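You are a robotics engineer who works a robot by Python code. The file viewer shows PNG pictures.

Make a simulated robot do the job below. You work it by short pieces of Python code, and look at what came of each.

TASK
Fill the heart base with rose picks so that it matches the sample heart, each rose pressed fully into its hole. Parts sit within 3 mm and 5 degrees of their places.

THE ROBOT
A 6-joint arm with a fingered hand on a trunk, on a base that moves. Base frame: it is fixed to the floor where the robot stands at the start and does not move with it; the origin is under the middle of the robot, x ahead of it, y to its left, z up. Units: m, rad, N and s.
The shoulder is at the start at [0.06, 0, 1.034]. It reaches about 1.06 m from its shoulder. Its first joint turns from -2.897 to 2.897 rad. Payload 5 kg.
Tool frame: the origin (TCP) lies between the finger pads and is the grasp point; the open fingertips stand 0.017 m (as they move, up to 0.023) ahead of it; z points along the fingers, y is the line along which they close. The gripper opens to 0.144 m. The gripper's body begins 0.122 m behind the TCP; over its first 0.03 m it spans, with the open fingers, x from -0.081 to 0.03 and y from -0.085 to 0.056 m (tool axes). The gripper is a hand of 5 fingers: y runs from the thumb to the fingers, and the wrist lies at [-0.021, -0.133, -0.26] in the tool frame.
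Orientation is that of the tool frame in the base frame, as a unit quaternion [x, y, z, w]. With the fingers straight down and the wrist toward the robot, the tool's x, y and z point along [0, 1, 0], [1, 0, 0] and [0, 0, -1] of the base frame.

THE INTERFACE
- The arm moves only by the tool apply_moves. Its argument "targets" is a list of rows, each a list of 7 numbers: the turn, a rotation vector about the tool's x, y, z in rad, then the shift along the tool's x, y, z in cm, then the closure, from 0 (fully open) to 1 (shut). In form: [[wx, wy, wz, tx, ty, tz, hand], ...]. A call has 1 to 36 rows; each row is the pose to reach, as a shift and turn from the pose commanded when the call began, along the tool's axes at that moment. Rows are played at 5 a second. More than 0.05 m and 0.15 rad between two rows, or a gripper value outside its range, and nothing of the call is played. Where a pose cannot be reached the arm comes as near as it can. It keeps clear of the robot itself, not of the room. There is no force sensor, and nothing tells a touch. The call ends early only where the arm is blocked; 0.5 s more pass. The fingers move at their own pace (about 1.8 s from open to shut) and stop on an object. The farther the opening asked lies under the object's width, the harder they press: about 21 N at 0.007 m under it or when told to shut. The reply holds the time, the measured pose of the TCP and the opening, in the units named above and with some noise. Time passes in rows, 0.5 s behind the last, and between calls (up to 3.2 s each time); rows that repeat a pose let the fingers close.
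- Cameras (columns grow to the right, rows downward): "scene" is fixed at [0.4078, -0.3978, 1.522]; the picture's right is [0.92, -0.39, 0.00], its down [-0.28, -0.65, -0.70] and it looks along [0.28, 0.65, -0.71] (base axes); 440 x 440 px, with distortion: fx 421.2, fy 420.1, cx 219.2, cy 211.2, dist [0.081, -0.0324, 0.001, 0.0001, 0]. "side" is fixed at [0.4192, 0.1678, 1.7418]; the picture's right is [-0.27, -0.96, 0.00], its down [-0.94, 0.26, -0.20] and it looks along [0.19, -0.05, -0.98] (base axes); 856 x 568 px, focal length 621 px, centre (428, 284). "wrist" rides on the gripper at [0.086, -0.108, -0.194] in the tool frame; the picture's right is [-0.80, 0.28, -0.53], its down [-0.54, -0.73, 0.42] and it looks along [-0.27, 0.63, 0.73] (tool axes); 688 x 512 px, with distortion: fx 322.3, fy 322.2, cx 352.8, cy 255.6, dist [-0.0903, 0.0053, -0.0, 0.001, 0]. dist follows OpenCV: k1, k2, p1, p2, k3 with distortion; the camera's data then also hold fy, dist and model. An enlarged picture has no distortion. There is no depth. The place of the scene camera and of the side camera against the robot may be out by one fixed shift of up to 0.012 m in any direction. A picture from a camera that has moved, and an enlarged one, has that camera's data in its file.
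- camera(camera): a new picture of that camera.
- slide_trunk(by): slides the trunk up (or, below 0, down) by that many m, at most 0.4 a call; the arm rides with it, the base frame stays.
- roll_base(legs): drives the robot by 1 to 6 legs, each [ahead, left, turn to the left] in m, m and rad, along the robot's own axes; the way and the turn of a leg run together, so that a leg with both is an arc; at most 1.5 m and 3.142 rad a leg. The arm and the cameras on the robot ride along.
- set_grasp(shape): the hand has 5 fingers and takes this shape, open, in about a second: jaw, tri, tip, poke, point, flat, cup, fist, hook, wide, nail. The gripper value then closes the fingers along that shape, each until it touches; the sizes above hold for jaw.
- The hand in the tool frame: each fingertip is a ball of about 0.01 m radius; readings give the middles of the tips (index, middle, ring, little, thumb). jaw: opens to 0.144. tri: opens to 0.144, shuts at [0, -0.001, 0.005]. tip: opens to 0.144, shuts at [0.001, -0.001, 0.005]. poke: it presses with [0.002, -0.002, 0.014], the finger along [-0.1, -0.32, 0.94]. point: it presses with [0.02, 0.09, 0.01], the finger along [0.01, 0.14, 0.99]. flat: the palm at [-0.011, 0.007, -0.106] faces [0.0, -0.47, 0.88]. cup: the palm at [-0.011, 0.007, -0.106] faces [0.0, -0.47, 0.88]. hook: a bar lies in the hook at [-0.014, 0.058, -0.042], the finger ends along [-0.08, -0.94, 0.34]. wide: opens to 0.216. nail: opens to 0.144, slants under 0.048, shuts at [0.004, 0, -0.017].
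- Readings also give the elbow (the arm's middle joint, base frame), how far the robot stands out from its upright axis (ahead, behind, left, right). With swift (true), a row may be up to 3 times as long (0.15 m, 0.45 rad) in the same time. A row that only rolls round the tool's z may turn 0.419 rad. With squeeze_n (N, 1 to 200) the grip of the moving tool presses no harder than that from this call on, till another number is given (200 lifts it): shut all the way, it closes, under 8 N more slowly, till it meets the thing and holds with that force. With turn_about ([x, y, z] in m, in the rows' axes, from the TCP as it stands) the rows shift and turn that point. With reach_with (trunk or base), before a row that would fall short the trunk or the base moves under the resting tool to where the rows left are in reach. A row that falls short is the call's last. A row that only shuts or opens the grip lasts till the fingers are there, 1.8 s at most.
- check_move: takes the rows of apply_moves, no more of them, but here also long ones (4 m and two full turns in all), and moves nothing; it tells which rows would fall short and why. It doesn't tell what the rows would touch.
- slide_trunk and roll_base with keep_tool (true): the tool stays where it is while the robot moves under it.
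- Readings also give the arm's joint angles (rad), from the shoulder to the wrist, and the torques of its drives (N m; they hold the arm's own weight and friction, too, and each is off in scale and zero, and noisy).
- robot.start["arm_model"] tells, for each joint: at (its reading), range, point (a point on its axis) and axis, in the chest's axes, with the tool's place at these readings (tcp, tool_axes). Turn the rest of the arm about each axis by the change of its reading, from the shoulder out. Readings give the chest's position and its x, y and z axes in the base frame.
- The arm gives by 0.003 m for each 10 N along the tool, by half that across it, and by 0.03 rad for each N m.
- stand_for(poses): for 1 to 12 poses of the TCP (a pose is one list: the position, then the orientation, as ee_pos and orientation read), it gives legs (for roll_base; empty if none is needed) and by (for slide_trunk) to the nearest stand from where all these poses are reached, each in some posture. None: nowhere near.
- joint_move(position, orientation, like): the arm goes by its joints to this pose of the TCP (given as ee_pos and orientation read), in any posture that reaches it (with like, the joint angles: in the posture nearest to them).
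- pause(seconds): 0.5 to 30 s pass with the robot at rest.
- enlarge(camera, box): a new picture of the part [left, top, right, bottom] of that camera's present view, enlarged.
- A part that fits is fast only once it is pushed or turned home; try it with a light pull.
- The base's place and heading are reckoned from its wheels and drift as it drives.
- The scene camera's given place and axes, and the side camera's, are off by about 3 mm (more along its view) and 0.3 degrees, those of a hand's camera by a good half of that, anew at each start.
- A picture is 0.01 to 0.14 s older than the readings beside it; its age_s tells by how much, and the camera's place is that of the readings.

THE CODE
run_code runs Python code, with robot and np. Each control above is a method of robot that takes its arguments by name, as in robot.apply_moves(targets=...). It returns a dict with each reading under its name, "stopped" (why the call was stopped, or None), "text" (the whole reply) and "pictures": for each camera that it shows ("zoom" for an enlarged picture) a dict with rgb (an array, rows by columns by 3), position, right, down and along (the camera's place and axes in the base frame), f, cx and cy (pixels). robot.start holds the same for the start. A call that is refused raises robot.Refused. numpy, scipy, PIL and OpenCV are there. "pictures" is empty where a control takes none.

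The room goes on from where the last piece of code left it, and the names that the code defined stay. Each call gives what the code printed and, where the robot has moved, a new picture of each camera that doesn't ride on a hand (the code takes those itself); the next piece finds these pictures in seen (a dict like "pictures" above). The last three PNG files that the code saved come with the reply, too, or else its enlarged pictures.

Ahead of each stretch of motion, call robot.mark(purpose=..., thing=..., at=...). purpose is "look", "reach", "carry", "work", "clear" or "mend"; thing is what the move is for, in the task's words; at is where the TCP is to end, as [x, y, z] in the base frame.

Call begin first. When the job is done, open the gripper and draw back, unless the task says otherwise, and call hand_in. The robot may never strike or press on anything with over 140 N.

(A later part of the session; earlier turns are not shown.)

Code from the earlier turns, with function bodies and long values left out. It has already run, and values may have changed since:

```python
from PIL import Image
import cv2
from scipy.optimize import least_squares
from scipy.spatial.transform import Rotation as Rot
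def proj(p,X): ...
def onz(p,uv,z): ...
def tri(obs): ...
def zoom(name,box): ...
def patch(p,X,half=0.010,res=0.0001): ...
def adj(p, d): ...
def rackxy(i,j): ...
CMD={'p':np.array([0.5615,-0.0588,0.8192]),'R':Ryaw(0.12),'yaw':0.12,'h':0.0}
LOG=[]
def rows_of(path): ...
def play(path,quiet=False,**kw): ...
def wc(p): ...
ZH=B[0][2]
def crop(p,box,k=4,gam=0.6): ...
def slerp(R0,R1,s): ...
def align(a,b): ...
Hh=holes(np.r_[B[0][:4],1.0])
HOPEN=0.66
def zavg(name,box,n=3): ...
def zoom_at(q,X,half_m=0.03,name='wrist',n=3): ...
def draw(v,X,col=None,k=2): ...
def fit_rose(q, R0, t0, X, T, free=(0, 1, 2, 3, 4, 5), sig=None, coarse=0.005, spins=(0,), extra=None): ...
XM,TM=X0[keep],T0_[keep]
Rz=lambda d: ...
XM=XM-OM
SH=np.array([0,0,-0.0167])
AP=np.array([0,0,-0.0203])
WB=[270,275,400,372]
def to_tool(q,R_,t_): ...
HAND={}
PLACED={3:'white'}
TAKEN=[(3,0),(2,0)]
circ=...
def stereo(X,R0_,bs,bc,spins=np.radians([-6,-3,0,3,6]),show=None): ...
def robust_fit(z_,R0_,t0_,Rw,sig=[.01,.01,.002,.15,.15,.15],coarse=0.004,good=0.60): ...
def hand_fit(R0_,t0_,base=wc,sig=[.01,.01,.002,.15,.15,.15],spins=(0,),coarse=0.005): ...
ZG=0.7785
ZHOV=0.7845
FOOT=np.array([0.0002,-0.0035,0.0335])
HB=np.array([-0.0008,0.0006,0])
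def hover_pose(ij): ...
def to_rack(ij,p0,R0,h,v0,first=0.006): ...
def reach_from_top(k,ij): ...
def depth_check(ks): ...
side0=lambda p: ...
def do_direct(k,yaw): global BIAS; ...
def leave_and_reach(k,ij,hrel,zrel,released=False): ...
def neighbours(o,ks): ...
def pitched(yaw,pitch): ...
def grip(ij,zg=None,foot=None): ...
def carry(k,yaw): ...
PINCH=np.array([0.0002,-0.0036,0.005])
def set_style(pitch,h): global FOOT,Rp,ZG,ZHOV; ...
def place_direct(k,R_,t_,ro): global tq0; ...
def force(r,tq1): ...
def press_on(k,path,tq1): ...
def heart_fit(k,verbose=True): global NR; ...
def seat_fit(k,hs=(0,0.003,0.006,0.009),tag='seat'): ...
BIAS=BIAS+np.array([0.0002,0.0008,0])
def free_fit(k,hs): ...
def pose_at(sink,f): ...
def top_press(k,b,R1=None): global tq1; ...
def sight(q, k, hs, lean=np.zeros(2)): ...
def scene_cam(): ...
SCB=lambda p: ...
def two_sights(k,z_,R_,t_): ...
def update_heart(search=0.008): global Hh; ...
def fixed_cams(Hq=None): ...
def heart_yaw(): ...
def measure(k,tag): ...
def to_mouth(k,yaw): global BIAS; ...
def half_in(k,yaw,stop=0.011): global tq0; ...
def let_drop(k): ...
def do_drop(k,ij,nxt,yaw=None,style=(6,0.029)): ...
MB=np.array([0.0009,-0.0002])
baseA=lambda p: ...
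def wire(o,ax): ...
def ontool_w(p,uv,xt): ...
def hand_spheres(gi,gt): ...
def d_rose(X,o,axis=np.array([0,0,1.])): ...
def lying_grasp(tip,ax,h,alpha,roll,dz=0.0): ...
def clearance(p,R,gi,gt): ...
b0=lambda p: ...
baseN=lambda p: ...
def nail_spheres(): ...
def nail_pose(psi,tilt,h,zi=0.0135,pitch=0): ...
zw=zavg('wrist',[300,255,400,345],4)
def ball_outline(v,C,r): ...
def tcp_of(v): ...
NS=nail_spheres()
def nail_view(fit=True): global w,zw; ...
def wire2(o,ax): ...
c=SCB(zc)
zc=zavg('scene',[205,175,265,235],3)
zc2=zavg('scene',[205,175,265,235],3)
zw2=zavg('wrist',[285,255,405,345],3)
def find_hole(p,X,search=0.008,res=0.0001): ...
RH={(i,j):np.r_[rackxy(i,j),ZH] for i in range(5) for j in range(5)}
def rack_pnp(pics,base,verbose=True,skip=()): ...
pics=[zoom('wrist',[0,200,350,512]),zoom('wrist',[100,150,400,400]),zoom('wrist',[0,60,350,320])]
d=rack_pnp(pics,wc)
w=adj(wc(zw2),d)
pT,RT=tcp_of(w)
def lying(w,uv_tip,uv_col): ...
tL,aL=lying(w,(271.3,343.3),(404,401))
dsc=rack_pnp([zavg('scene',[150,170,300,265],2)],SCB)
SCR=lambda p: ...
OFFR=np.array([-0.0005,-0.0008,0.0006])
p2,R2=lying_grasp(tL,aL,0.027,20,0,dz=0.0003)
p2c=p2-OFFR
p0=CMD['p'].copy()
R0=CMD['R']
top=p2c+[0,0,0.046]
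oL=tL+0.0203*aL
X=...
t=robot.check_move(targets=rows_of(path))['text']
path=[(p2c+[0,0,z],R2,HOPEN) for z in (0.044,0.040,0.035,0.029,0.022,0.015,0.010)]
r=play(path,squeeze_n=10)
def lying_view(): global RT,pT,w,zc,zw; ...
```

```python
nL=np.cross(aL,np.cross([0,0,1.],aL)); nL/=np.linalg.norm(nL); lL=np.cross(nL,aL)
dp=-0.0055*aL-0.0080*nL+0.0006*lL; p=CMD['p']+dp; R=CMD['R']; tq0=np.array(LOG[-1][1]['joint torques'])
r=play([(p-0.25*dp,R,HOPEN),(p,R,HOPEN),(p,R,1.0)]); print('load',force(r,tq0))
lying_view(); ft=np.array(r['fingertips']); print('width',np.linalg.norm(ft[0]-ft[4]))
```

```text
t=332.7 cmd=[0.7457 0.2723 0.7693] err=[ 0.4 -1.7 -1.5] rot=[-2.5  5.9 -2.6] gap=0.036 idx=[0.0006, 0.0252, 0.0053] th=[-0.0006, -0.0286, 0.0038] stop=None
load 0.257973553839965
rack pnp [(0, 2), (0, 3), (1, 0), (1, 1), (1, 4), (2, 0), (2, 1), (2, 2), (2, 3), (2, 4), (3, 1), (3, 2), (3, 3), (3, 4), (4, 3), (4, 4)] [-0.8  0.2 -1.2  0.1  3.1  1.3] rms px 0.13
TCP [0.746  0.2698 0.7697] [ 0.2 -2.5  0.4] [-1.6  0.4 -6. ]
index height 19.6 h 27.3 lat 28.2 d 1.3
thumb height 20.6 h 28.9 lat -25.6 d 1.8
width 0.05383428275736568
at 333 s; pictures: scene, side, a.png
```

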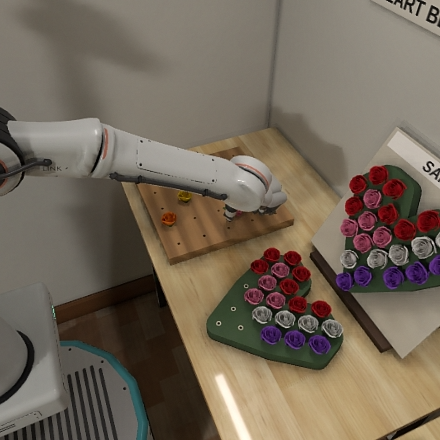

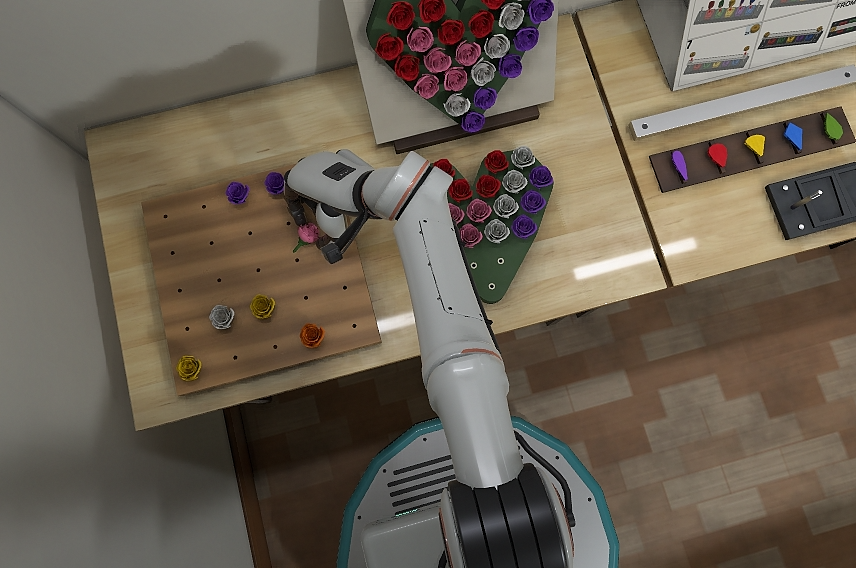

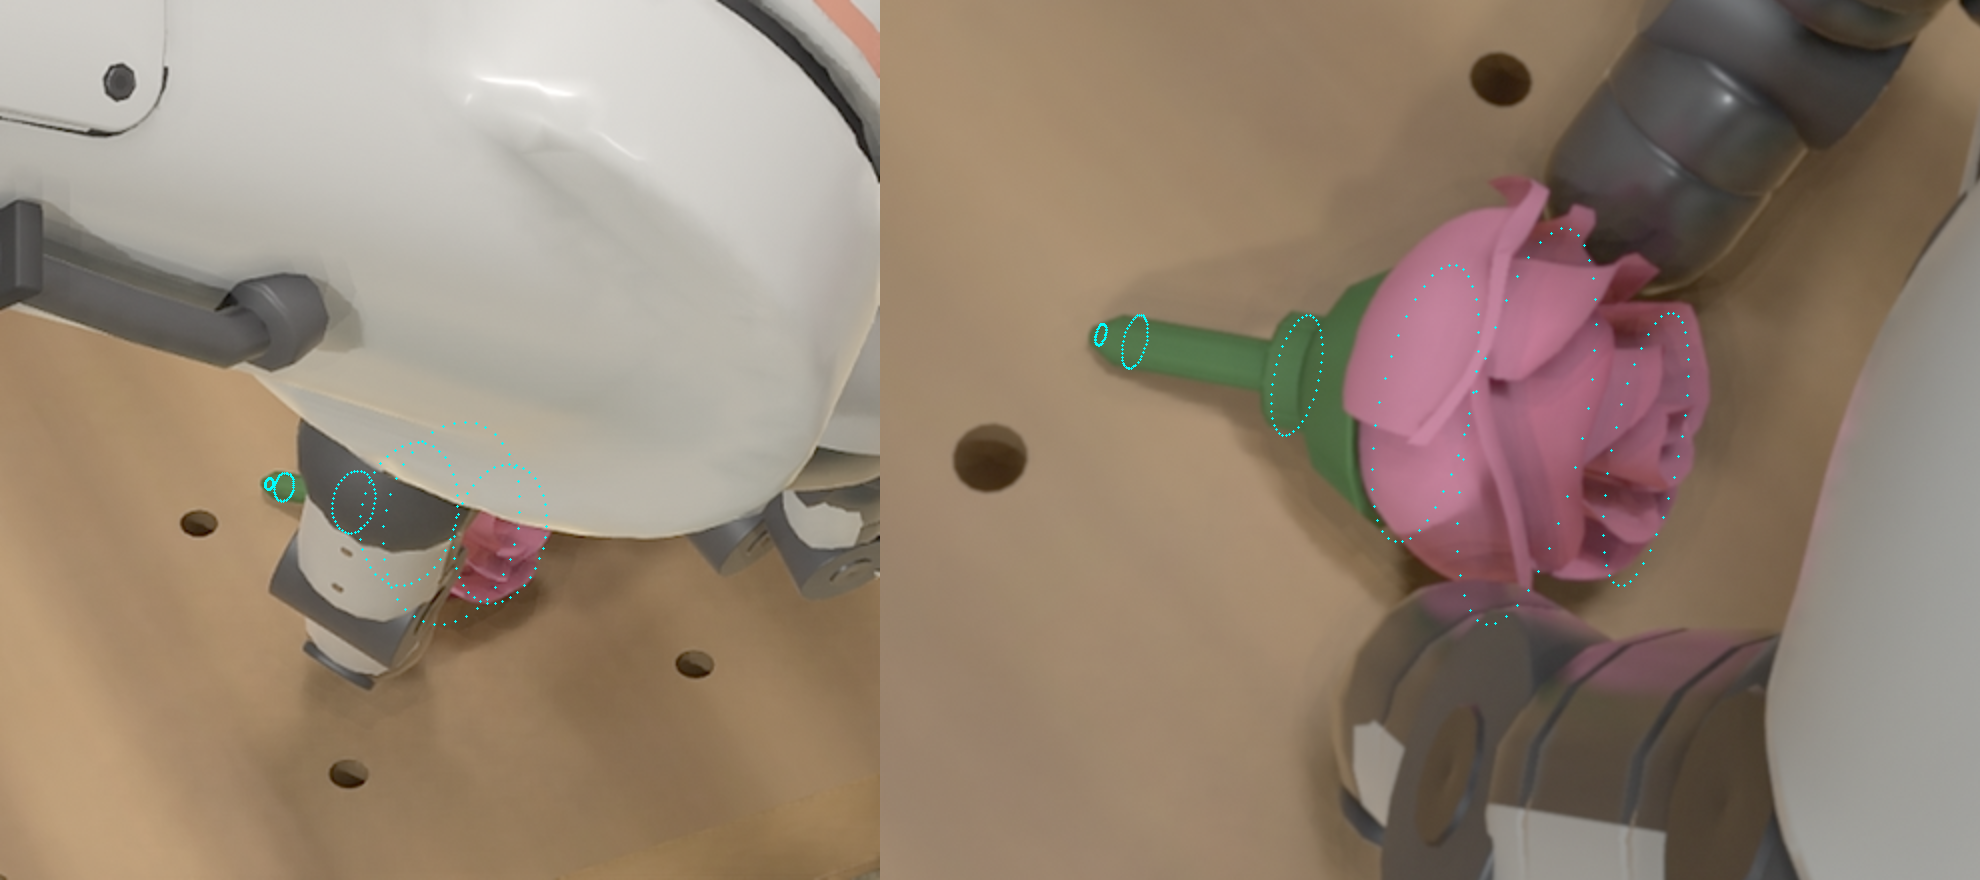

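```python
print(XM.shape,XM.min(0),XM.max(0),AP,SH,PINCH,HB,BIAS,MB)
```

```text
(5170, 3) [-0.0225 -0.0197  0.0069] [0.0196 0.0209 0.0399] [ 0.      0.     -0.0203] [ 0.      0.     -0.0167] [ 0.0002 -0.0036  0.005 ] [-0.0008  0.0006  0.    ] [-0.0011 -0.0009  0.    ] [ 0.0009 -0.0002]
at 333 s; pictures: none, as the robot has not moved
```

```python
print(WB)
dsd=rack_pnp([zavg('side',[150,160,390,390],2)],side0); SDR=lambda p:adj(side0(p),dsd)
oL=tL+0.0198*aL; zs=SDR(zoom_at(SDR(robot.start['pictures']['side']),oL+0.012*aL,0.04,'side',3))
A0=align(np.array([0,0,1.]),aL); res=[]
for sp in range(0,360,8):
    R_,t_,s_,v_=fit_rose(w,A0@Rz(sp),oL,XM,TM,sig=[.002,.002,.002,.05,.05,.1],coarse=0.002)
    res.append((s_.mean(),sp,R_,t_,v_))
res.sort(key=lambda x:-x[0])
for s_,sp,R_,t_,v_ in res[:8]: print(round(s_,3),sp,((t_-oL)*1000).round(1),R_[:,2].round(3),np.degrees(Rot.from_matrix(A0.T@R_).as_rotvec()).round(1))
s_,sp,R_,t_,v_=res[0]
Image.fromarray(np.hstack([draw(v_,XM[::4]@R_.T+t_,k=2)[:800],draw(zs,np.vstack([XM[::8]@R_.T+t_,wire2(t_,R_[:,2])[:120]]),k=2)[168:968,456:1256]])).save('b.png')
```

```text
[270, 275, 400, 372]
rack pnp [(0, 0), (0, 2), (0, 3), (1, 0), (1, 1), (1, 4), (2, 1), (2, 2), (2, 3), (2, 4), (3, 1), (3, 2), (3, 3), (3, 4), (4, 3), (4, 4)] [ 5.2  3.5 -2.   5.9 -3.4 -0.2] rms px 0.15
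0.325 312 [ 0.5  1.2 -0.9] [ 0.426 -0.832  0.355] [  0.4   0.2 -48.4]
0.319 320 [-0.4  0.7 -0.4] [ 0.447 -0.825  0.345] [ -0.1   1.5 -37.9]
0.315 328 [-1.1  0.4  0.1] [ 0.46  -0.82   0.341] [ -0.5   2.3 -34.9]
0.295 304 [0.  1.3 1.3] [ 0.427 -0.832  0.354] [  0.3   0.3 -55.8]
0.288 288 [0.5 1.2 0.6] [ 0.444 -0.826  0.348] [ -0.5   1.2 -72.4]
0.288 280 [1.4 2.2 0.7] [ 0.434 -0.836  0.335] [  0.5   1.6 -78.7]
0.287 344 [ 3.   0.4 -0.1] [ 0.399 -0.845  0.356] [  1.3  -1.4 -14.4]
0.285 296 [ 1.4  1.9 -0.4] [ 0.425 -0.838  0.342] [  1.    0.9 -63.9]
at 333 s; pictures: b.png
```

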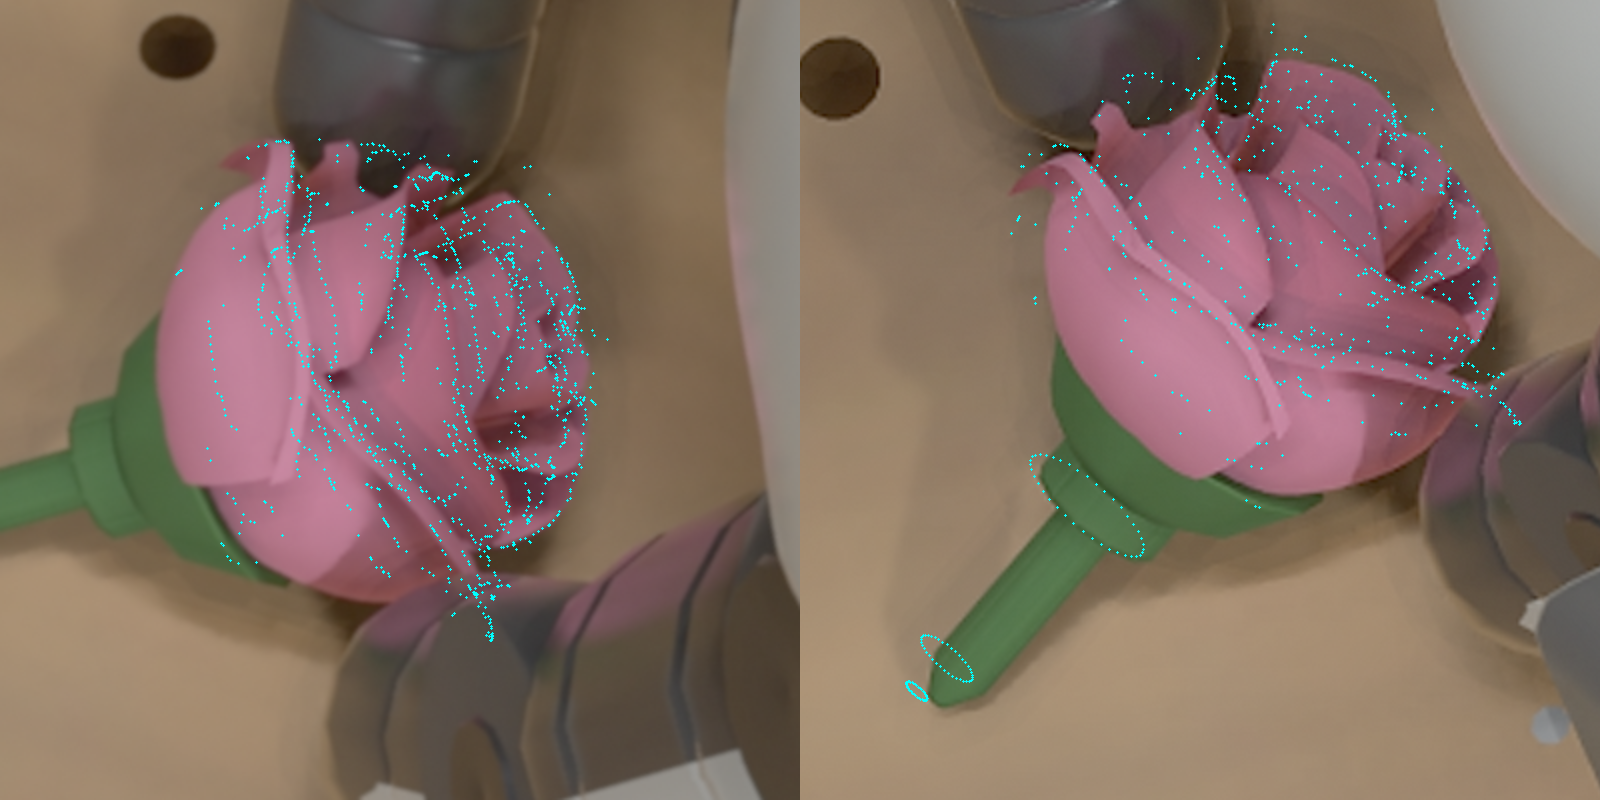

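```python
tW=onz(w,np.array([[183.,219.]]),0.7465)[0]; print(tW,tL)
RW=A0@Rz(-44); HAND['R']=RT.T@RW; HAND['t']=RT.T@(tW+0.0203*aL-pT); TIPT=HAND['t']+HAND['R']@AP
Rerr=RT@CMD['R'].T
p0=CMD['p'].copy(); R0=CMD['R']; R1=align(R0@HAND['R'][:,2],np.array([0,0,1.]))@R0
hole=RH[(2,0)]; t0=p0+R0@TIPT; t1=hole+[0,0,0.009]-OFFR
N=10; path=[(p0+[0,0,0.008],R0,1.0)]
for i in range(1,N+1):
    f=i/N; g=np.interp(f,[0,0.1,0.9,1],[0,0.07,0.95,1]); R=slerp(R0,R1,g); e=0.5-0.5*np.cos(np.pi*f)
    t_=t0+e*(t1-t0); t_[2]=ZH+np.interp(f,[0,0.1,0.3,0.7,1],[0.009,0.015,0.019,0.017,0.009])
    path.append((t_-R@TIPT,R,1.0))
S=hand_spheres(0.025,0.029); obst={k:Hh[k] for k in PLACED}; obst.update({ij:RH[ij] for ij in [(4,2),(4,1),(1,3),(0,4),(1,2),(0,1)]})
for p,R,_ in path:
    X=p+S[:,:3]@R.T; dh={k:(d_rose(X,P_)-S[:,3]).min() for k,P_ in obst.items()}
    print(p.round(3),min(dh,key=dh.get),round(min(dh.values())*1000),'floor',round((X[:,2]-S[:,3]-ZH).min()*1000))
t=robot.check_move(targets=rows_of(path))['text']; assert t.startswith('every'),t
robot.mark(purpose='mend',thing='pink rose pick',at=list(map(float,path[-1][0]-[0,0,0.02])))
r=play(path)
def stand_view():
    global zw,w,zc,pT,RT,c
    zw=zavg('wrist',[245,270,395,385],3)
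    pics=[zoom('wrist',[0,200,350,512]),zoom('wrist',[100,150,400,400]),zoom('wrist',[100,280,400,512])]
    d=rack_pnp(pics,wc); w=adj(wc(zw),d); pT,RT=tcp_of(w); print('TCP',pT.round(4),((pT-CMD['p'])*1000).round(1),(Rot.from_matrix(RT@CMD['R'].T).as_rotvec()*1000).round(1))
    o_=pT+RT@HAND['t']; a_=RT@HAND['R'][:,2]; print('tip',((o_-0.0203*a_-hole)*1000).round(1),'axis',a_.round(3))
    X=np.vstack([wire2(o_,a_),hole+circ*0.0035]); c=SCR(zoom_at(SCR(robot.start['pictures']['scene']),hole+[0,0,0.025],0.045,'scene',3))
    Image.fromarray(np.hstack([draw(c,X,k=2),draw(w,X,k=2)[100:980,150:1250]])).save('a.png')
stand_view()
```

```text
[0.7217 0.3093 0.7465] [0.7222 0.3094 0.7465]
[0.746 0.272 0.777] (4, 1) 34 floor 12
[0.744 0.272 0.787] (4, 1) 39 floor 22
[0.742 0.271 0.795] (4, 1) 45 floor 29
[0.738 0.267 0.802] (4, 1) 53 floor 36
[0.734 0.262 0.806] (4, 1) 60 floor 40
[0.729 0.257 0.809] (4, 1) 67 floor 43
[0.724 0.252 0.811] (4, 1) 74 floor 46
[0.719 0.248 0.813] (4, 1) 80 floor 49
[0.714 0.246 0.811] (4, 1) 83 floor 48
[0.71  0.247 0.809] (0, 1) 73 floor 47
[0.708 0.248 0.806] (0, 1) 64 floor 44
t=335.5 cmd=[0.7081 0.2484 0.8058] err=[ 0.2 -0.9 -0.5] rot=[-5.1 -0.3 -2.4] gap=0.0345 idx=[0.0006, 0.0252, 0.0053] th=[-0.0006, -0.0286, 0.0038] stop=None
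rack pnp [(0, 0), (1, 0), (1, 1), (2, 1), (3, 0), (4, 0)] [-1.1  0.7 -2.6  5.9  4.   2.2] rms px 0.14
TCP [0.7071 0.2494 0.8061] [-1.   1.   0.3] [-2.1 -6.3  3.1]
tip [-0.2  1.7  9.3] axis [-0.006  0.002  1.   ]
at 336 s; pictures: scene, side, a.png
```

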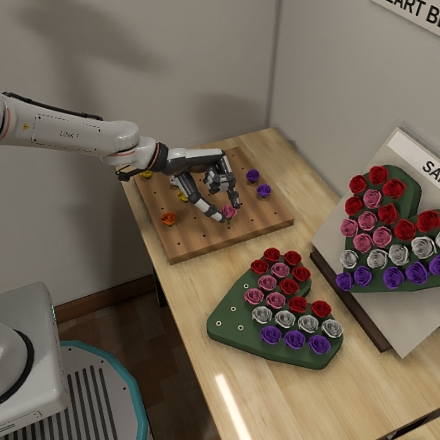

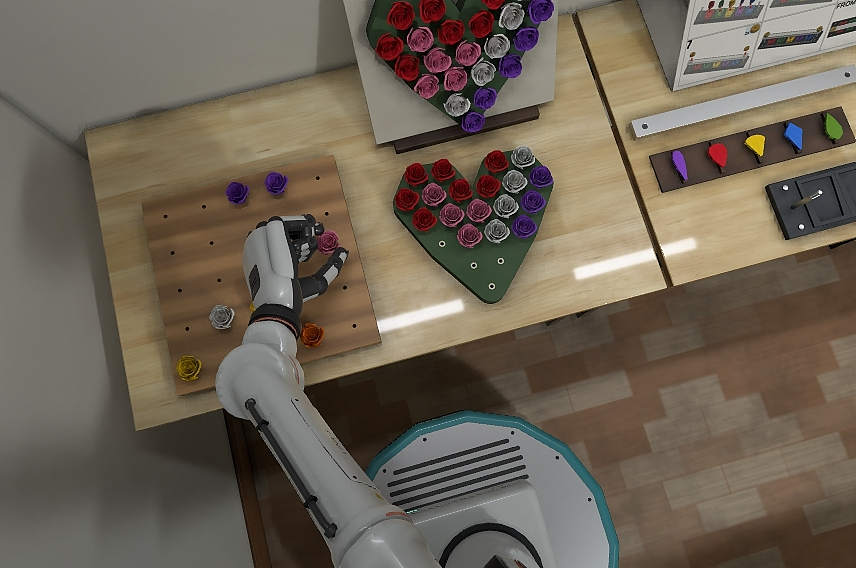

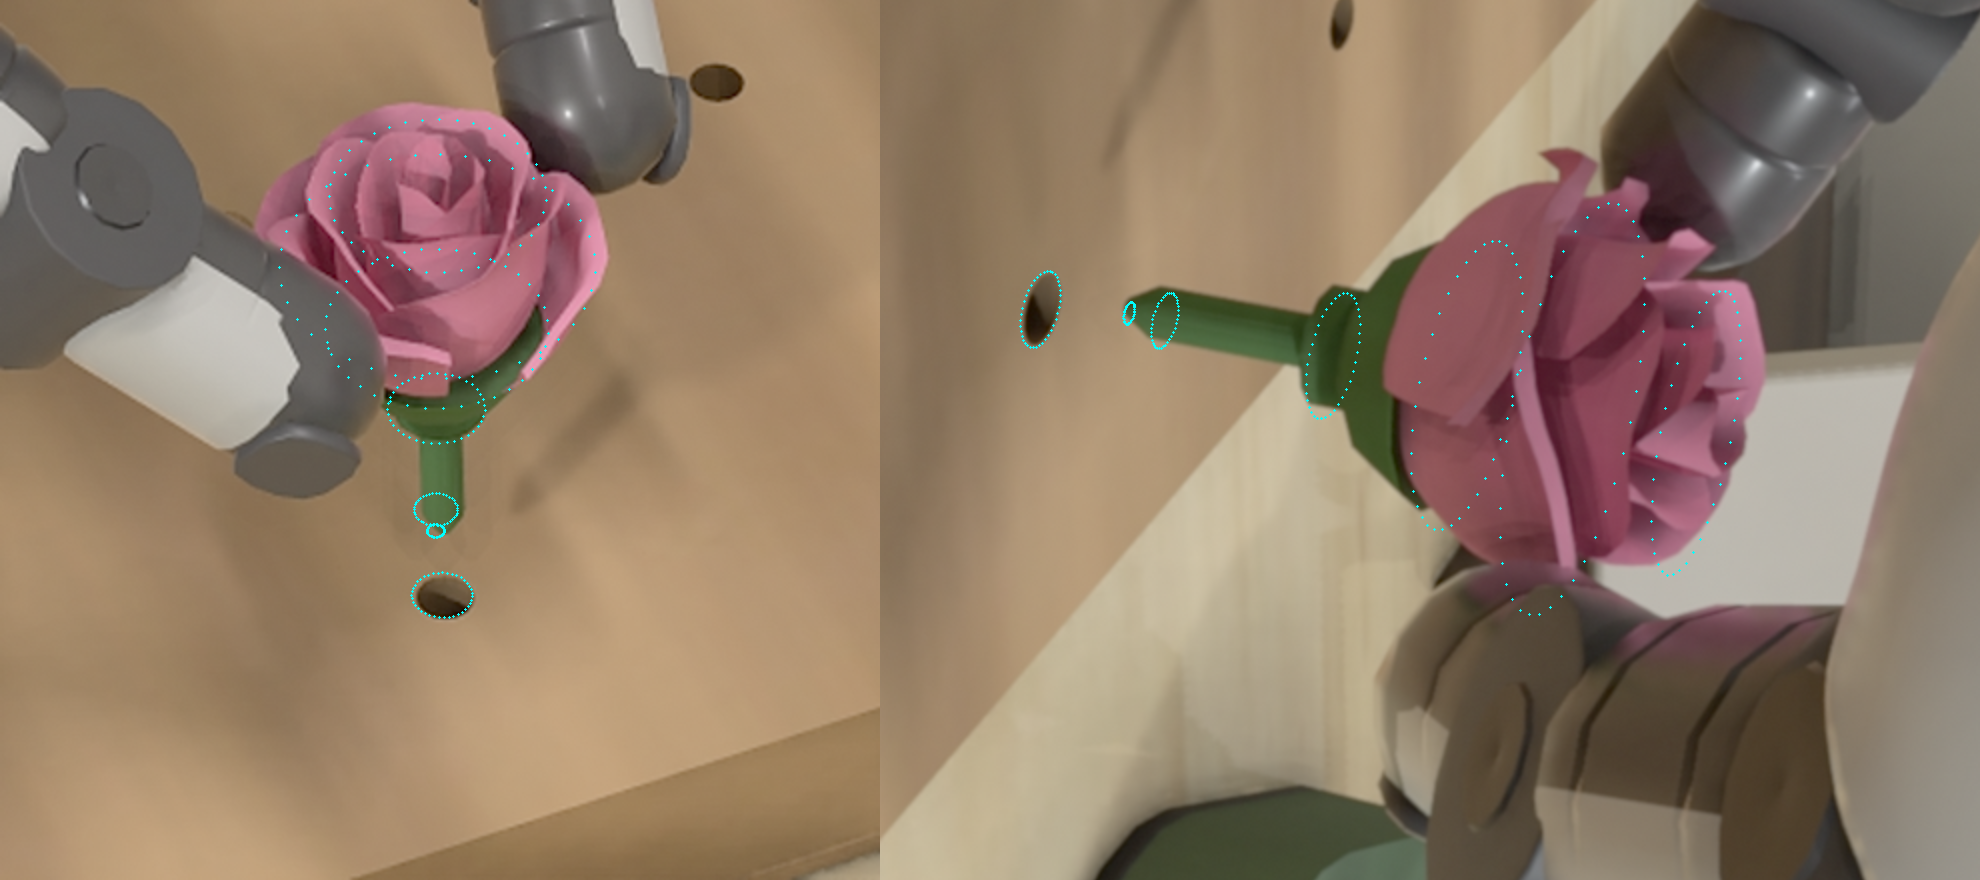

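```python
T_,e_=tri([(w,np.array([198.5,205.5])),(c,np.array([221.3,264.5]))]); print(((T_-hole)*1000).round(2),e_)
e=T_-hole; assert np.hypot(*e[:2])<0.003
HAND['t']=HAND['t']+RT.T@(T_-(pT+RT@TIPT)); TIPT=HAND['t']+HAND['R']@AP
p=CMD['p']-e; R=CMD['R']; tq0=np.array(LOG[-1][1]['joint torques'])
r=play([(p+[0,0,0.004],R,1.0),(p+[0,0,0.0015],R,1.0)])
stand_view()
```

```text
[0.55 1.51 8.96] [np.float64(0.00026759497145027234), np.float64(0.0002675949714502259)]
t=336.4 cmd=[0.7076 0.2469 0.7984] err=[-1.2 -0.8 -0.6] rot=[-4.7  0.4 -1.5] gap=0.0345 idx=[0.0006, 0.0252, 0.0053] th=[-0.0006, -0.0286, 0.0038] stop=None
rack pnp [(0, 0), (1, 0), (1, 1), (2, 1), (3, 0), (4, 0)] [-1.5  0.1 -2.1  4.9  2.8  3.6] rms px 0.15
TCP [0.707  0.2473 0.7988] [-0.6  0.4  0.4] [-2.8 -3.4  2.5]
tip [ 0.3 -0.6  1.7] axis [-0.003  0.003  1.   ]
at 336 s; pictures: scene, side, a.png
```

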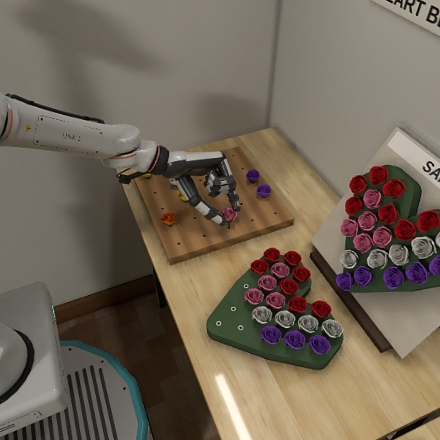

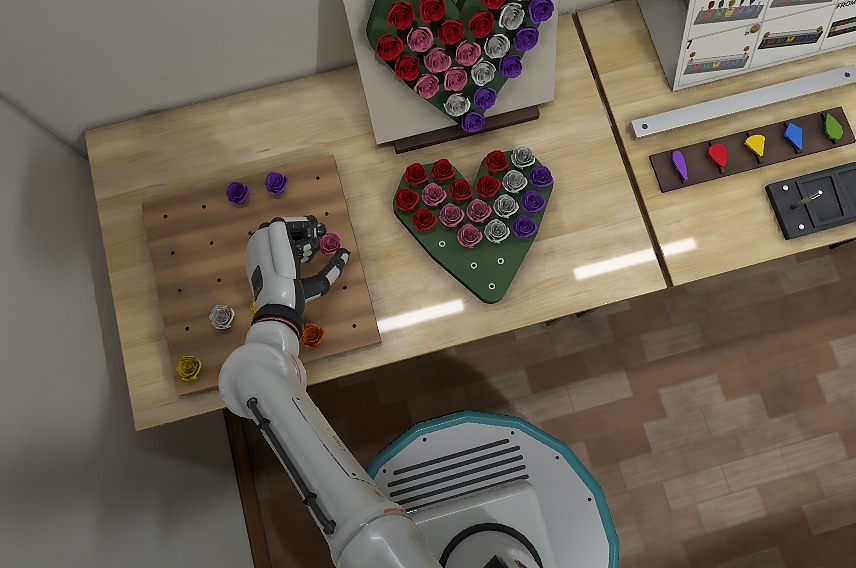

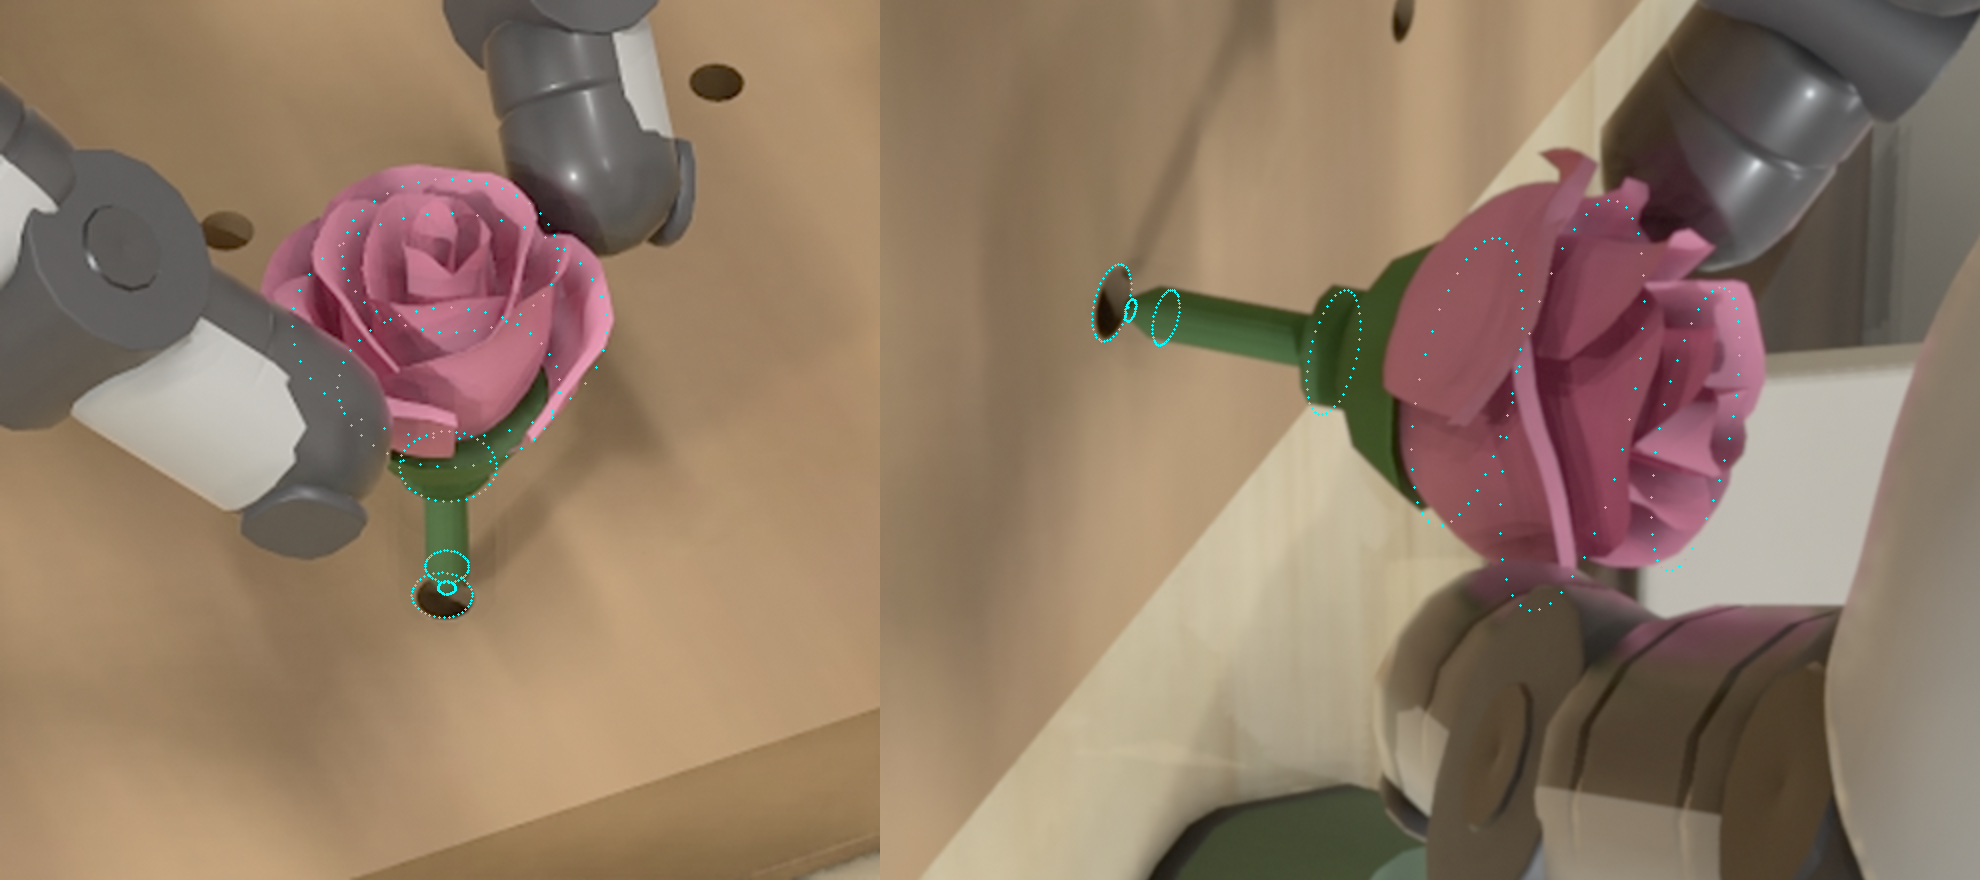

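```python
p=CMD['p']+[-0.0002,0.0003,0]; R=CMD['R']; tq0=np.array(LOG[-1][1]['joint torques'])
r=play([(p-[0,0,z],R,1.0) for z in (0.003,0.008,0.015,0.0195)]); F=force(r,tq0); print('load',F)
stand_view()
assert F<4 and r['finger_gap']>0.033
r=play([(CMD['p'],R,HOPEN)])
c=SCR(zoom_at(SCR(robot.start['pictures']['scene']),hole+[0,0,0.025],0.045,'scene',3)); res=[]
for sp in range(-80,-5,8):
    R_,t_,s_,v_=fit_rose(c,Rz(sp),hole,XM,TM,sig=[.002,.002,.002,.05,.05,.1],coarse=0.002); res.append((s_.mean(),sp,R_,t_,v_))
res.sort(key=lambda x:-x[0])
for s_,sp,R_,t_,v_ in res[:3]: print(round(s_,3),sp,((t_-hole)*1000).round(1),np.degrees(Rot.from_matrix(R_).as_rotvec()).round(1))
s_,sp,R_,t_,v_=res[0]; Image.fromarray(draw(v_,XM[::4]@R_.T+t_,k=2)).save('b.png')
```

```text
t=337.5 cmd=[0.7074 0.2472 0.7789] err=[ 1.9 -2.5 -0.3] rot=[-4.7  0.4 -1.5] gap=0.0345 idx=[0.0006, 0.0252, 0.0053] th=[-0.0006, -0.0286, 0.0038] stop=None
load -1.1600074084004741
rack pnp [(0, 0), (1, 0), (1, 1), (2, 1), (3, 0), (3, 1), (4, 0)] [-1.7 -0.9 -1.2  4.2  4.6  3.7] rms px 0.17
TCP [0.7074 0.2476 0.7787] [ 0.1  0.4 -0.2] [-2.9 -3.7  2. ]
tip [  0.8  -0.3 -18.5] axis [-0.004  0.003  1.   ]
t=339.0 cmd=[0.7074 0.2472 0.7789] err=[ 1.9 -2.6 -0.2] rot=[-4.7  0.4 -1.5] gap=0.0499 idx=[-0.0001, 0.0356, 0.0056] th=[-0.0005, -0.0364, 0.0042] stop=None
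0.476 -48 [ 0.5 -0.7 -0.2] [ -0.2  -0.9 -48.8]
0.469 -40 [ 0.8  0.5 -0.5] [  1.4  -0.5 -44.2]
0.469 -56 [ 0.3 -0.5 -0.1] [ -0.2  -0.5 -49.4]
at 339 s; pictures: scene, side, a.png, b.png
```

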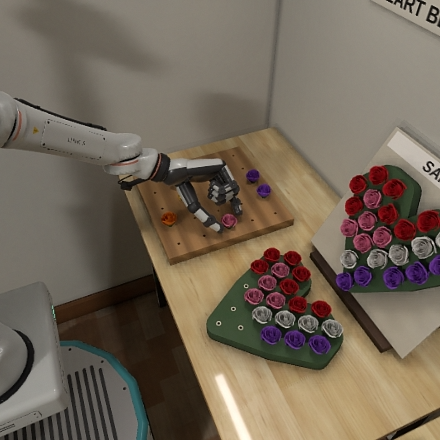

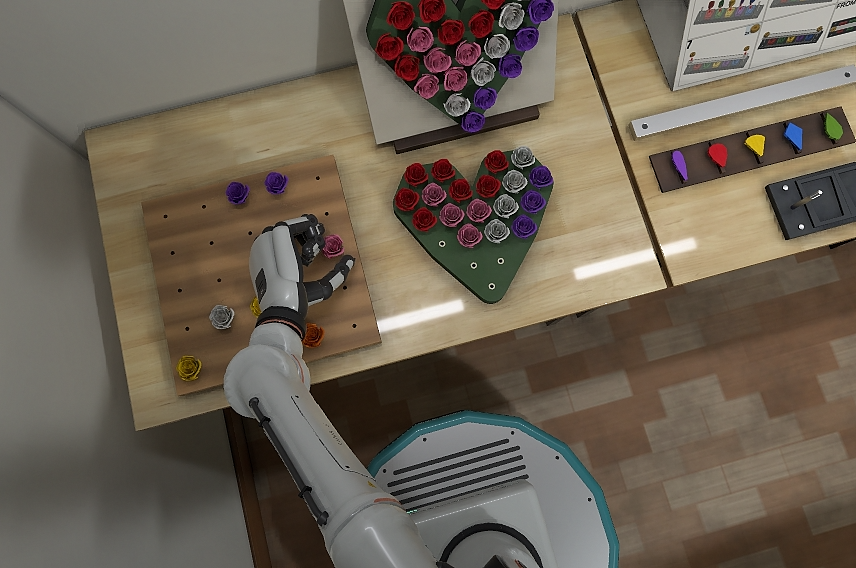

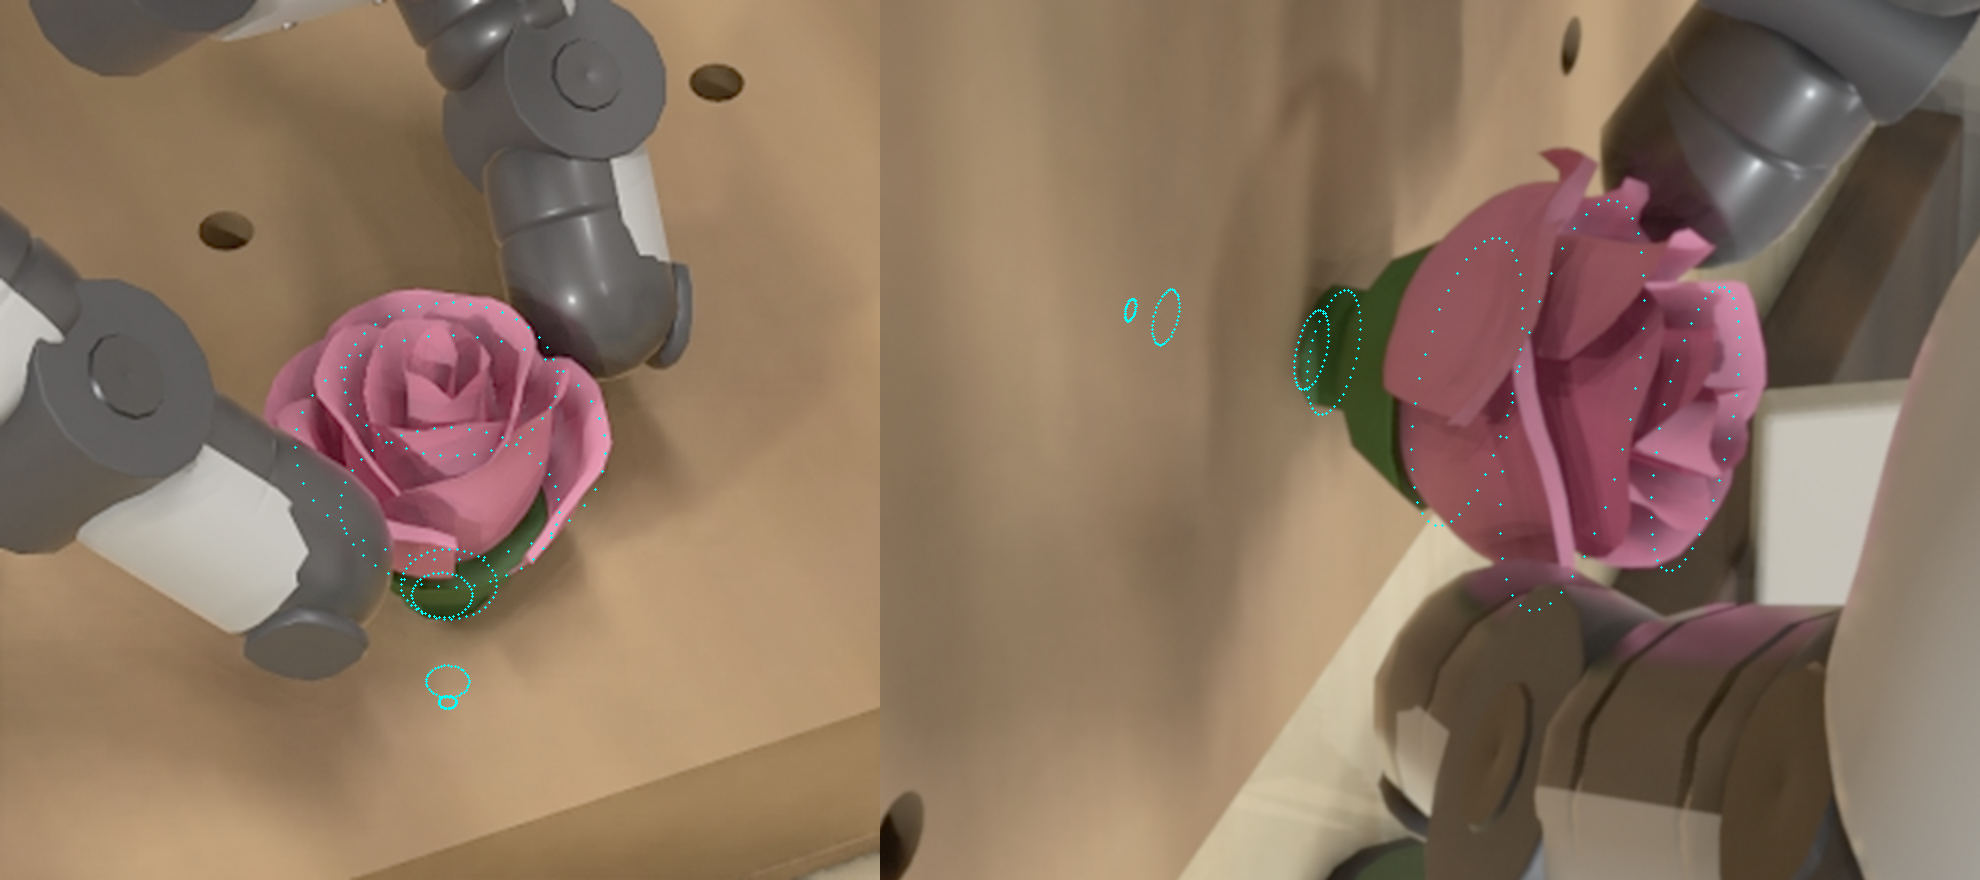

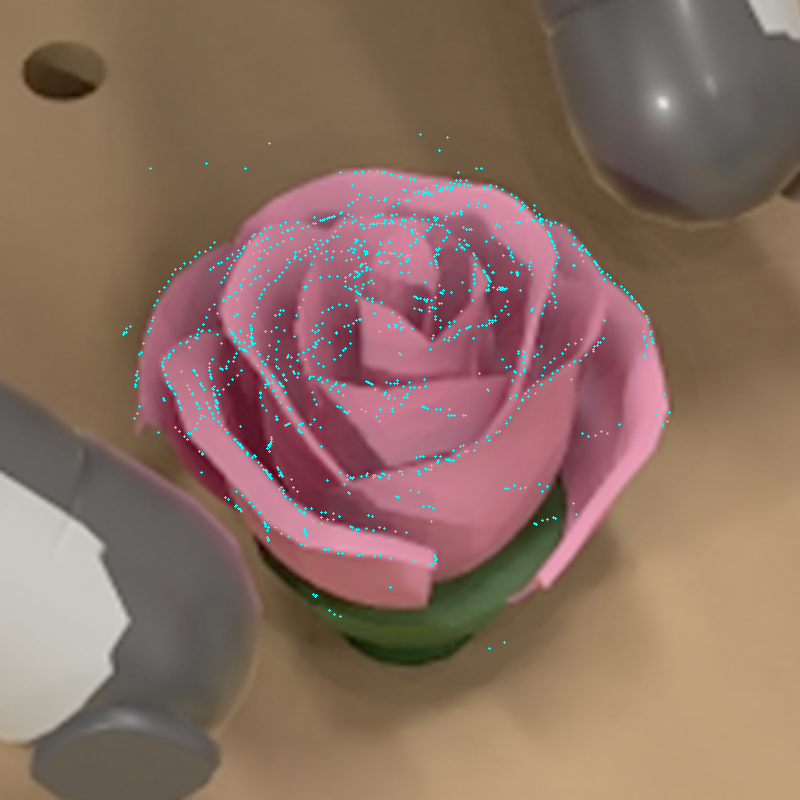

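```python
RSPIN={(2,0):-49}
def rack_base():
    pics=[zoom('wrist',[0,200,350,512]),zoom('wrist',[100,150,400,400]),zoom('wrist',[100,280,400,512])]
    d=rack_pnp(pics,wc); return lambda p:adj(wc(p),d)
def grip(ij):
    R=CMD['R']; base=rack_base(); z_=base(zavg('wrist',WB,2))
    R_,t_,s_,v_=fit_rose(z_,Rz(RSPIN.get(ij,0)),RH[ij],XM,TM,free=(0,1,2,5),sig=[.004,.004,.001,.1,.1,.1],coarse=0.003); s_=s_.mean(); assert s_>0.55,s_
    tq=to_tool(z_,R_,t_)[1]; dp=R@(tq-FOOT); print('rose at',((t_-RH[ij])*1000).round(1),'dp',(dp*1000).round(1),'z by camera',round(CMD['p'][2]+dp[2],4),'nominal',round(ZG,4))
    assert np.hypot(*dp[:2])<0.005 and abs(CMD['p'][2]+dp[2]-ZG)<0.003,dp
    xy=CMD['p'][:2]+0.85*dp[:2]; zg=min(ZG,CMD['p'][2]+dp[2])
    r=play([(np.r_[xy,zg+0.002],R,HOPEN),(np.r_[xy,zg],R,HOPEN),(np.r_[xy,zg],R,1.0)],quiet=True,squeeze_n=11)
    z2,R2,t2,s2,v2=hand_fit(R_,t_,rack_base(),coarse=0.003)
    HAND['R'],HAND['t']=to_tool(z2,R2,t2); TAKEN.append(ij)
    ft=np.array(r['fingertips']); w_=np.linalg.norm(ft[0]-ft[4]); hi=[(HAND['R'].T@(ft[i]-HAND['t']))[2] for i in (0,4)]
    print(f'grip {ij}: fit {s_:.2f}/{s2:.2f} width {w_*1000:.1f} gap',r['finger_gap'],'foot in tool',(HAND['t']*1000).round(1),'lean',(R.T@np.r_[R2[:2,2],0])[:2].round(3),'tip heights',(np.array(hi)*1000).round(1),'origin',((t2-RH[ij])*1000).round(1))
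    Image.fromarray(draw(v2,XM[::6]@R2.T+t2,k=2)).save('a.png')
    assert s2>0.56 and np.hypot(*R2[:2,2])<0.07 and 0.0525<w_<0.058 and max(hi)<0.0335
set_style(5,0.028)
Rg=pitched(-23,5); p0=CMD['p'].copy(); R0=CMD['R']; PC=np.array([0,-0.002,0.005])
p1=np.r_[hole[:2]-(Rg@FOOT)[:2],ZHOV]; c0=p0+R0@PC; c1=p1+Rg@PC
path=[]
for f in (0.07,0.18,0.30,0.42,0.54,0.66,0.78,0.895,0.97,1.0):
    R=slerp(R0,Rg,f); path.append((c0+f*(c1-c0)+[0,0,0.004*np.sin(np.pi*f)]-R@PC,R,HOPEN))
S=hand_spheres(0.0356,0.0364)
for p,R,_ in path:
    X=p+S[:,:3]@R.T; dh={k:(d_rose(X,P_)-S[:,3]).min() for k,P_ in obst.items()}
    print(p.round(3),min(dh,key=dh.get),round(min(dh.values())*1000),'own',round((d_rose(X,hole)-S[:,3]).min()*1000,1),'floor',round((X[:,2]-S[:,3]-ZH).min()*1000))
t=robot.check_move(targets=rows_of(path))['text']; assert t.startswith('every'),t
robot.mark(purpose='reach',thing='pink rose pick',at=list(map(float,np.r_[p1[:2],ZG])))
r=play(path)
grip((2,0))
```

```text
[0.708 0.247 0.78 ] (0, 1) 44 own 2.5 floor 17
[0.708 0.246 0.782] (0, 1) 52 own 2.4 floor 18
[0.708 0.245 0.784] (0, 1) 60 own 2.2 floor 18
[0.709 0.245 0.786] (0, 1) 67 own 2.0 floor 17
[0.709 0.244 0.787] (0, 1) 70 own 1.9 floor 17
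[0.709 0.243 0.787] (0, 1) 71 own 1.7 floor 17
[0.709 0.242 0.787] (0, 1) 71 own 1.7 floor 16
[0.71  0.241 0.786] (0, 1) 71 own 1.6 floor 16
[0.71  0.24  0.786] (0, 1) 72 own 1.6 floor 16
[0.71  0.24  0.785] (0, 1) 72 own 1.6 floor 16
t=341.4 cmd=[0.7096 0.2402 0.7853] err=[ 1.5 -1.8 -0.2] rot=[ 2.5  1.5 -7.7] gap=0.0499 idx=[-0.0001, 0.0356, 0.0056] th=[-0.0005, -0.0364, 0.0042] stop=None
rack pnp [(0, 0), (1, 0), (1, 1), (2, 1), (2, 2), (2, 3), (3, 1), (3, 2), (3, 3)] [ 2.2  0.6 -0.4  2.3  3.2  2. ] rms px 0.12
rose at [-0.4  0.7  0.3] dp [-0.7  3.7 -6.9] z by camera 0.7784 nominal 0.7793
rack pnp [(0, 0), (1, 0), (1, 1), (2, 1), (2, 2), (2, 3), (3, 1), (3, 2), (4, 0)] [ 1.7  0.1 -0.9  3.1  1.9  2.6] rms px 0.13
grip (2, 0): fit 0.69/0.64 width 55.5 gap 0.0365 foot in tool [ 1.9 -7.8 32. ] lean [-0.008  0.061] tip heights [32.3 24.6] origin [-1.3  1.5  1.5]
at 343 s; pictures: scene, side, a.png
```

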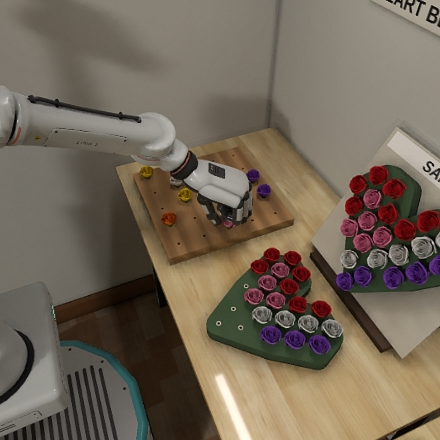

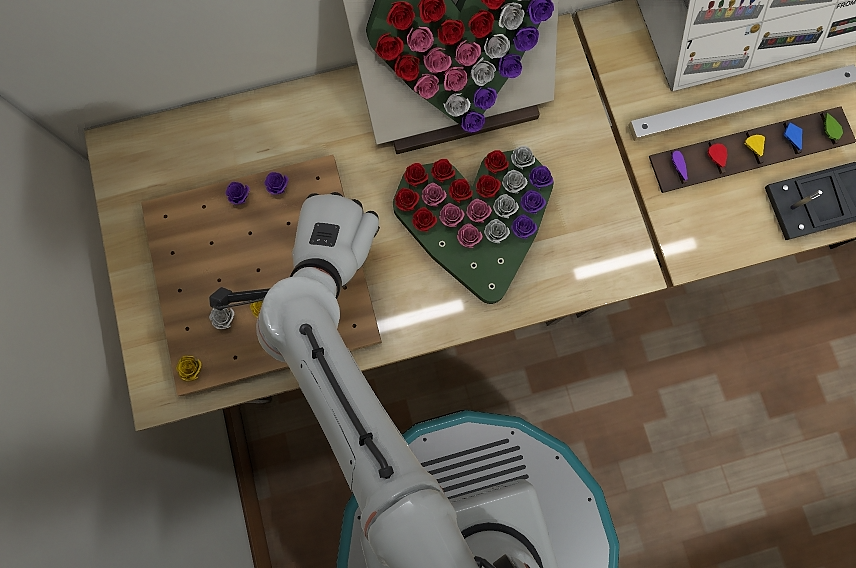

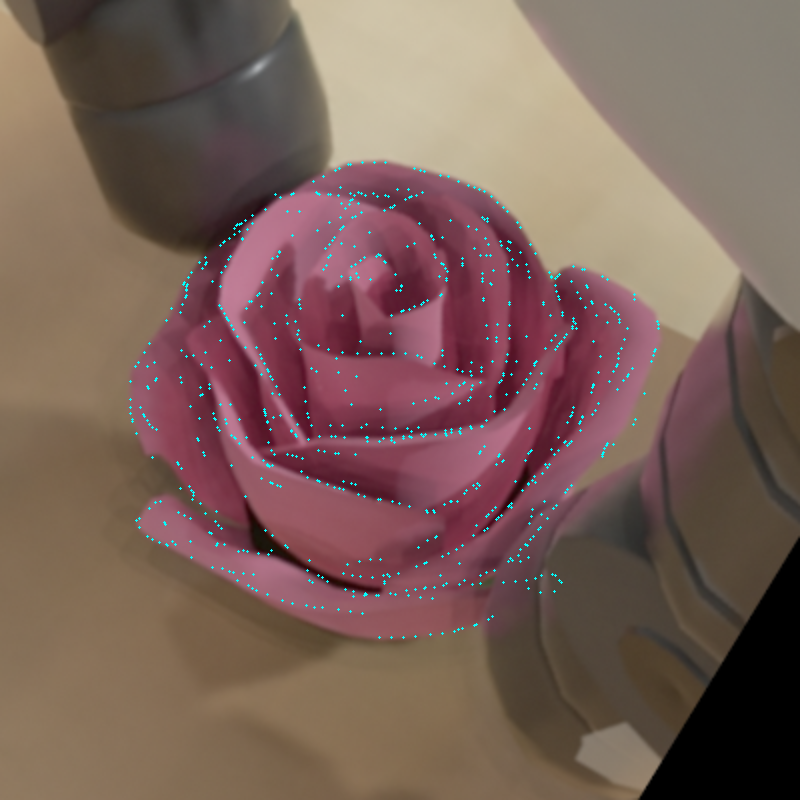

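```python
old=HAND['t'].copy(); z2,R2,t2,s2,v2=hand_fit(CMD['R']@HAND['R'],CMD['p']+CMD['R']@HAND['t'],rack_base(),coarse=0.003); Rn,tn=to_tool(z2,R2,t2)
print('creep',((tn-old)*1000).round(2),(Rn[:,2]-HAND['R'][:,2]).round(3),s2)
update_heart(); print(Hh[[15,19,20,21]],heart_yaw())
assert np.linalg.norm(tn-old)<0.001
HAND['R'],HAND['t']=Rn,tn
xy,home,pic=to_mouth(15,heart_yaw())
Image.fromarray(pic).resize((pic.shape[1]*2,pic.shape[0]*2)).save('a.png'); print(xy,home,CMD['p'])
```

```text
rack pnp [(0, 0), (1, 0), (1, 1), (2, 1), (2, 2), (2, 3), (3, 0), (3, 1), (3, 2), (4, 0)] [ 1.6  0.1 -0.9  3.1  2.1  2.6] rms px 0.13
creep [-0.02  0.05  0.03] [ 0.    -0.001 -0.   ] 0.636241006240266
heart moved [5.1 0.3] turned -1.25 n 8 res 0.11
[[ 0.6687  0.0716  0.7453]
 [ 0.6194  0.0313  0.7453]
 [ 0.615  -0.0135  0.7453]
 [ 0.5784  0.0127  0.7453]] -5.649524055435464
hover 15: fit 0.63 apex [-0.5  1.   9.3] axis [-0.03   0.014] moved in hand [ 0.3 -0.  -0.6] ring 0.98 [-0.09 -0.11]
mouth 15: fit 0.63 apex [-2.5 -0.3  2.6] axis [ 0.008 -0.004] rings 3 gap 0.0357
   sights: wrist 1.07 (q 0.50, ring 0.40) scene -0.53 (q 0.38, ring 0.20) -> [-0.94 -0.61] model [-2.42 -0.31]
mouth again 15: fit 0.63 apex [-0.4  0.2  1.7] axis [ 0.007 -0.004] rings 3 gap 0.0357
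   sights: wrist -0.69 (q 0.44, ring 0.50) scene 0.83 (q 0.35, ring 0.20) -> [0.99 0.08] model [-0.35  0.19]
[0.6734 0.0694] 0.7769604238045049 [0.6741 0.0695 0.7989]
at 348 s; pictures: scene, side, a.png
```

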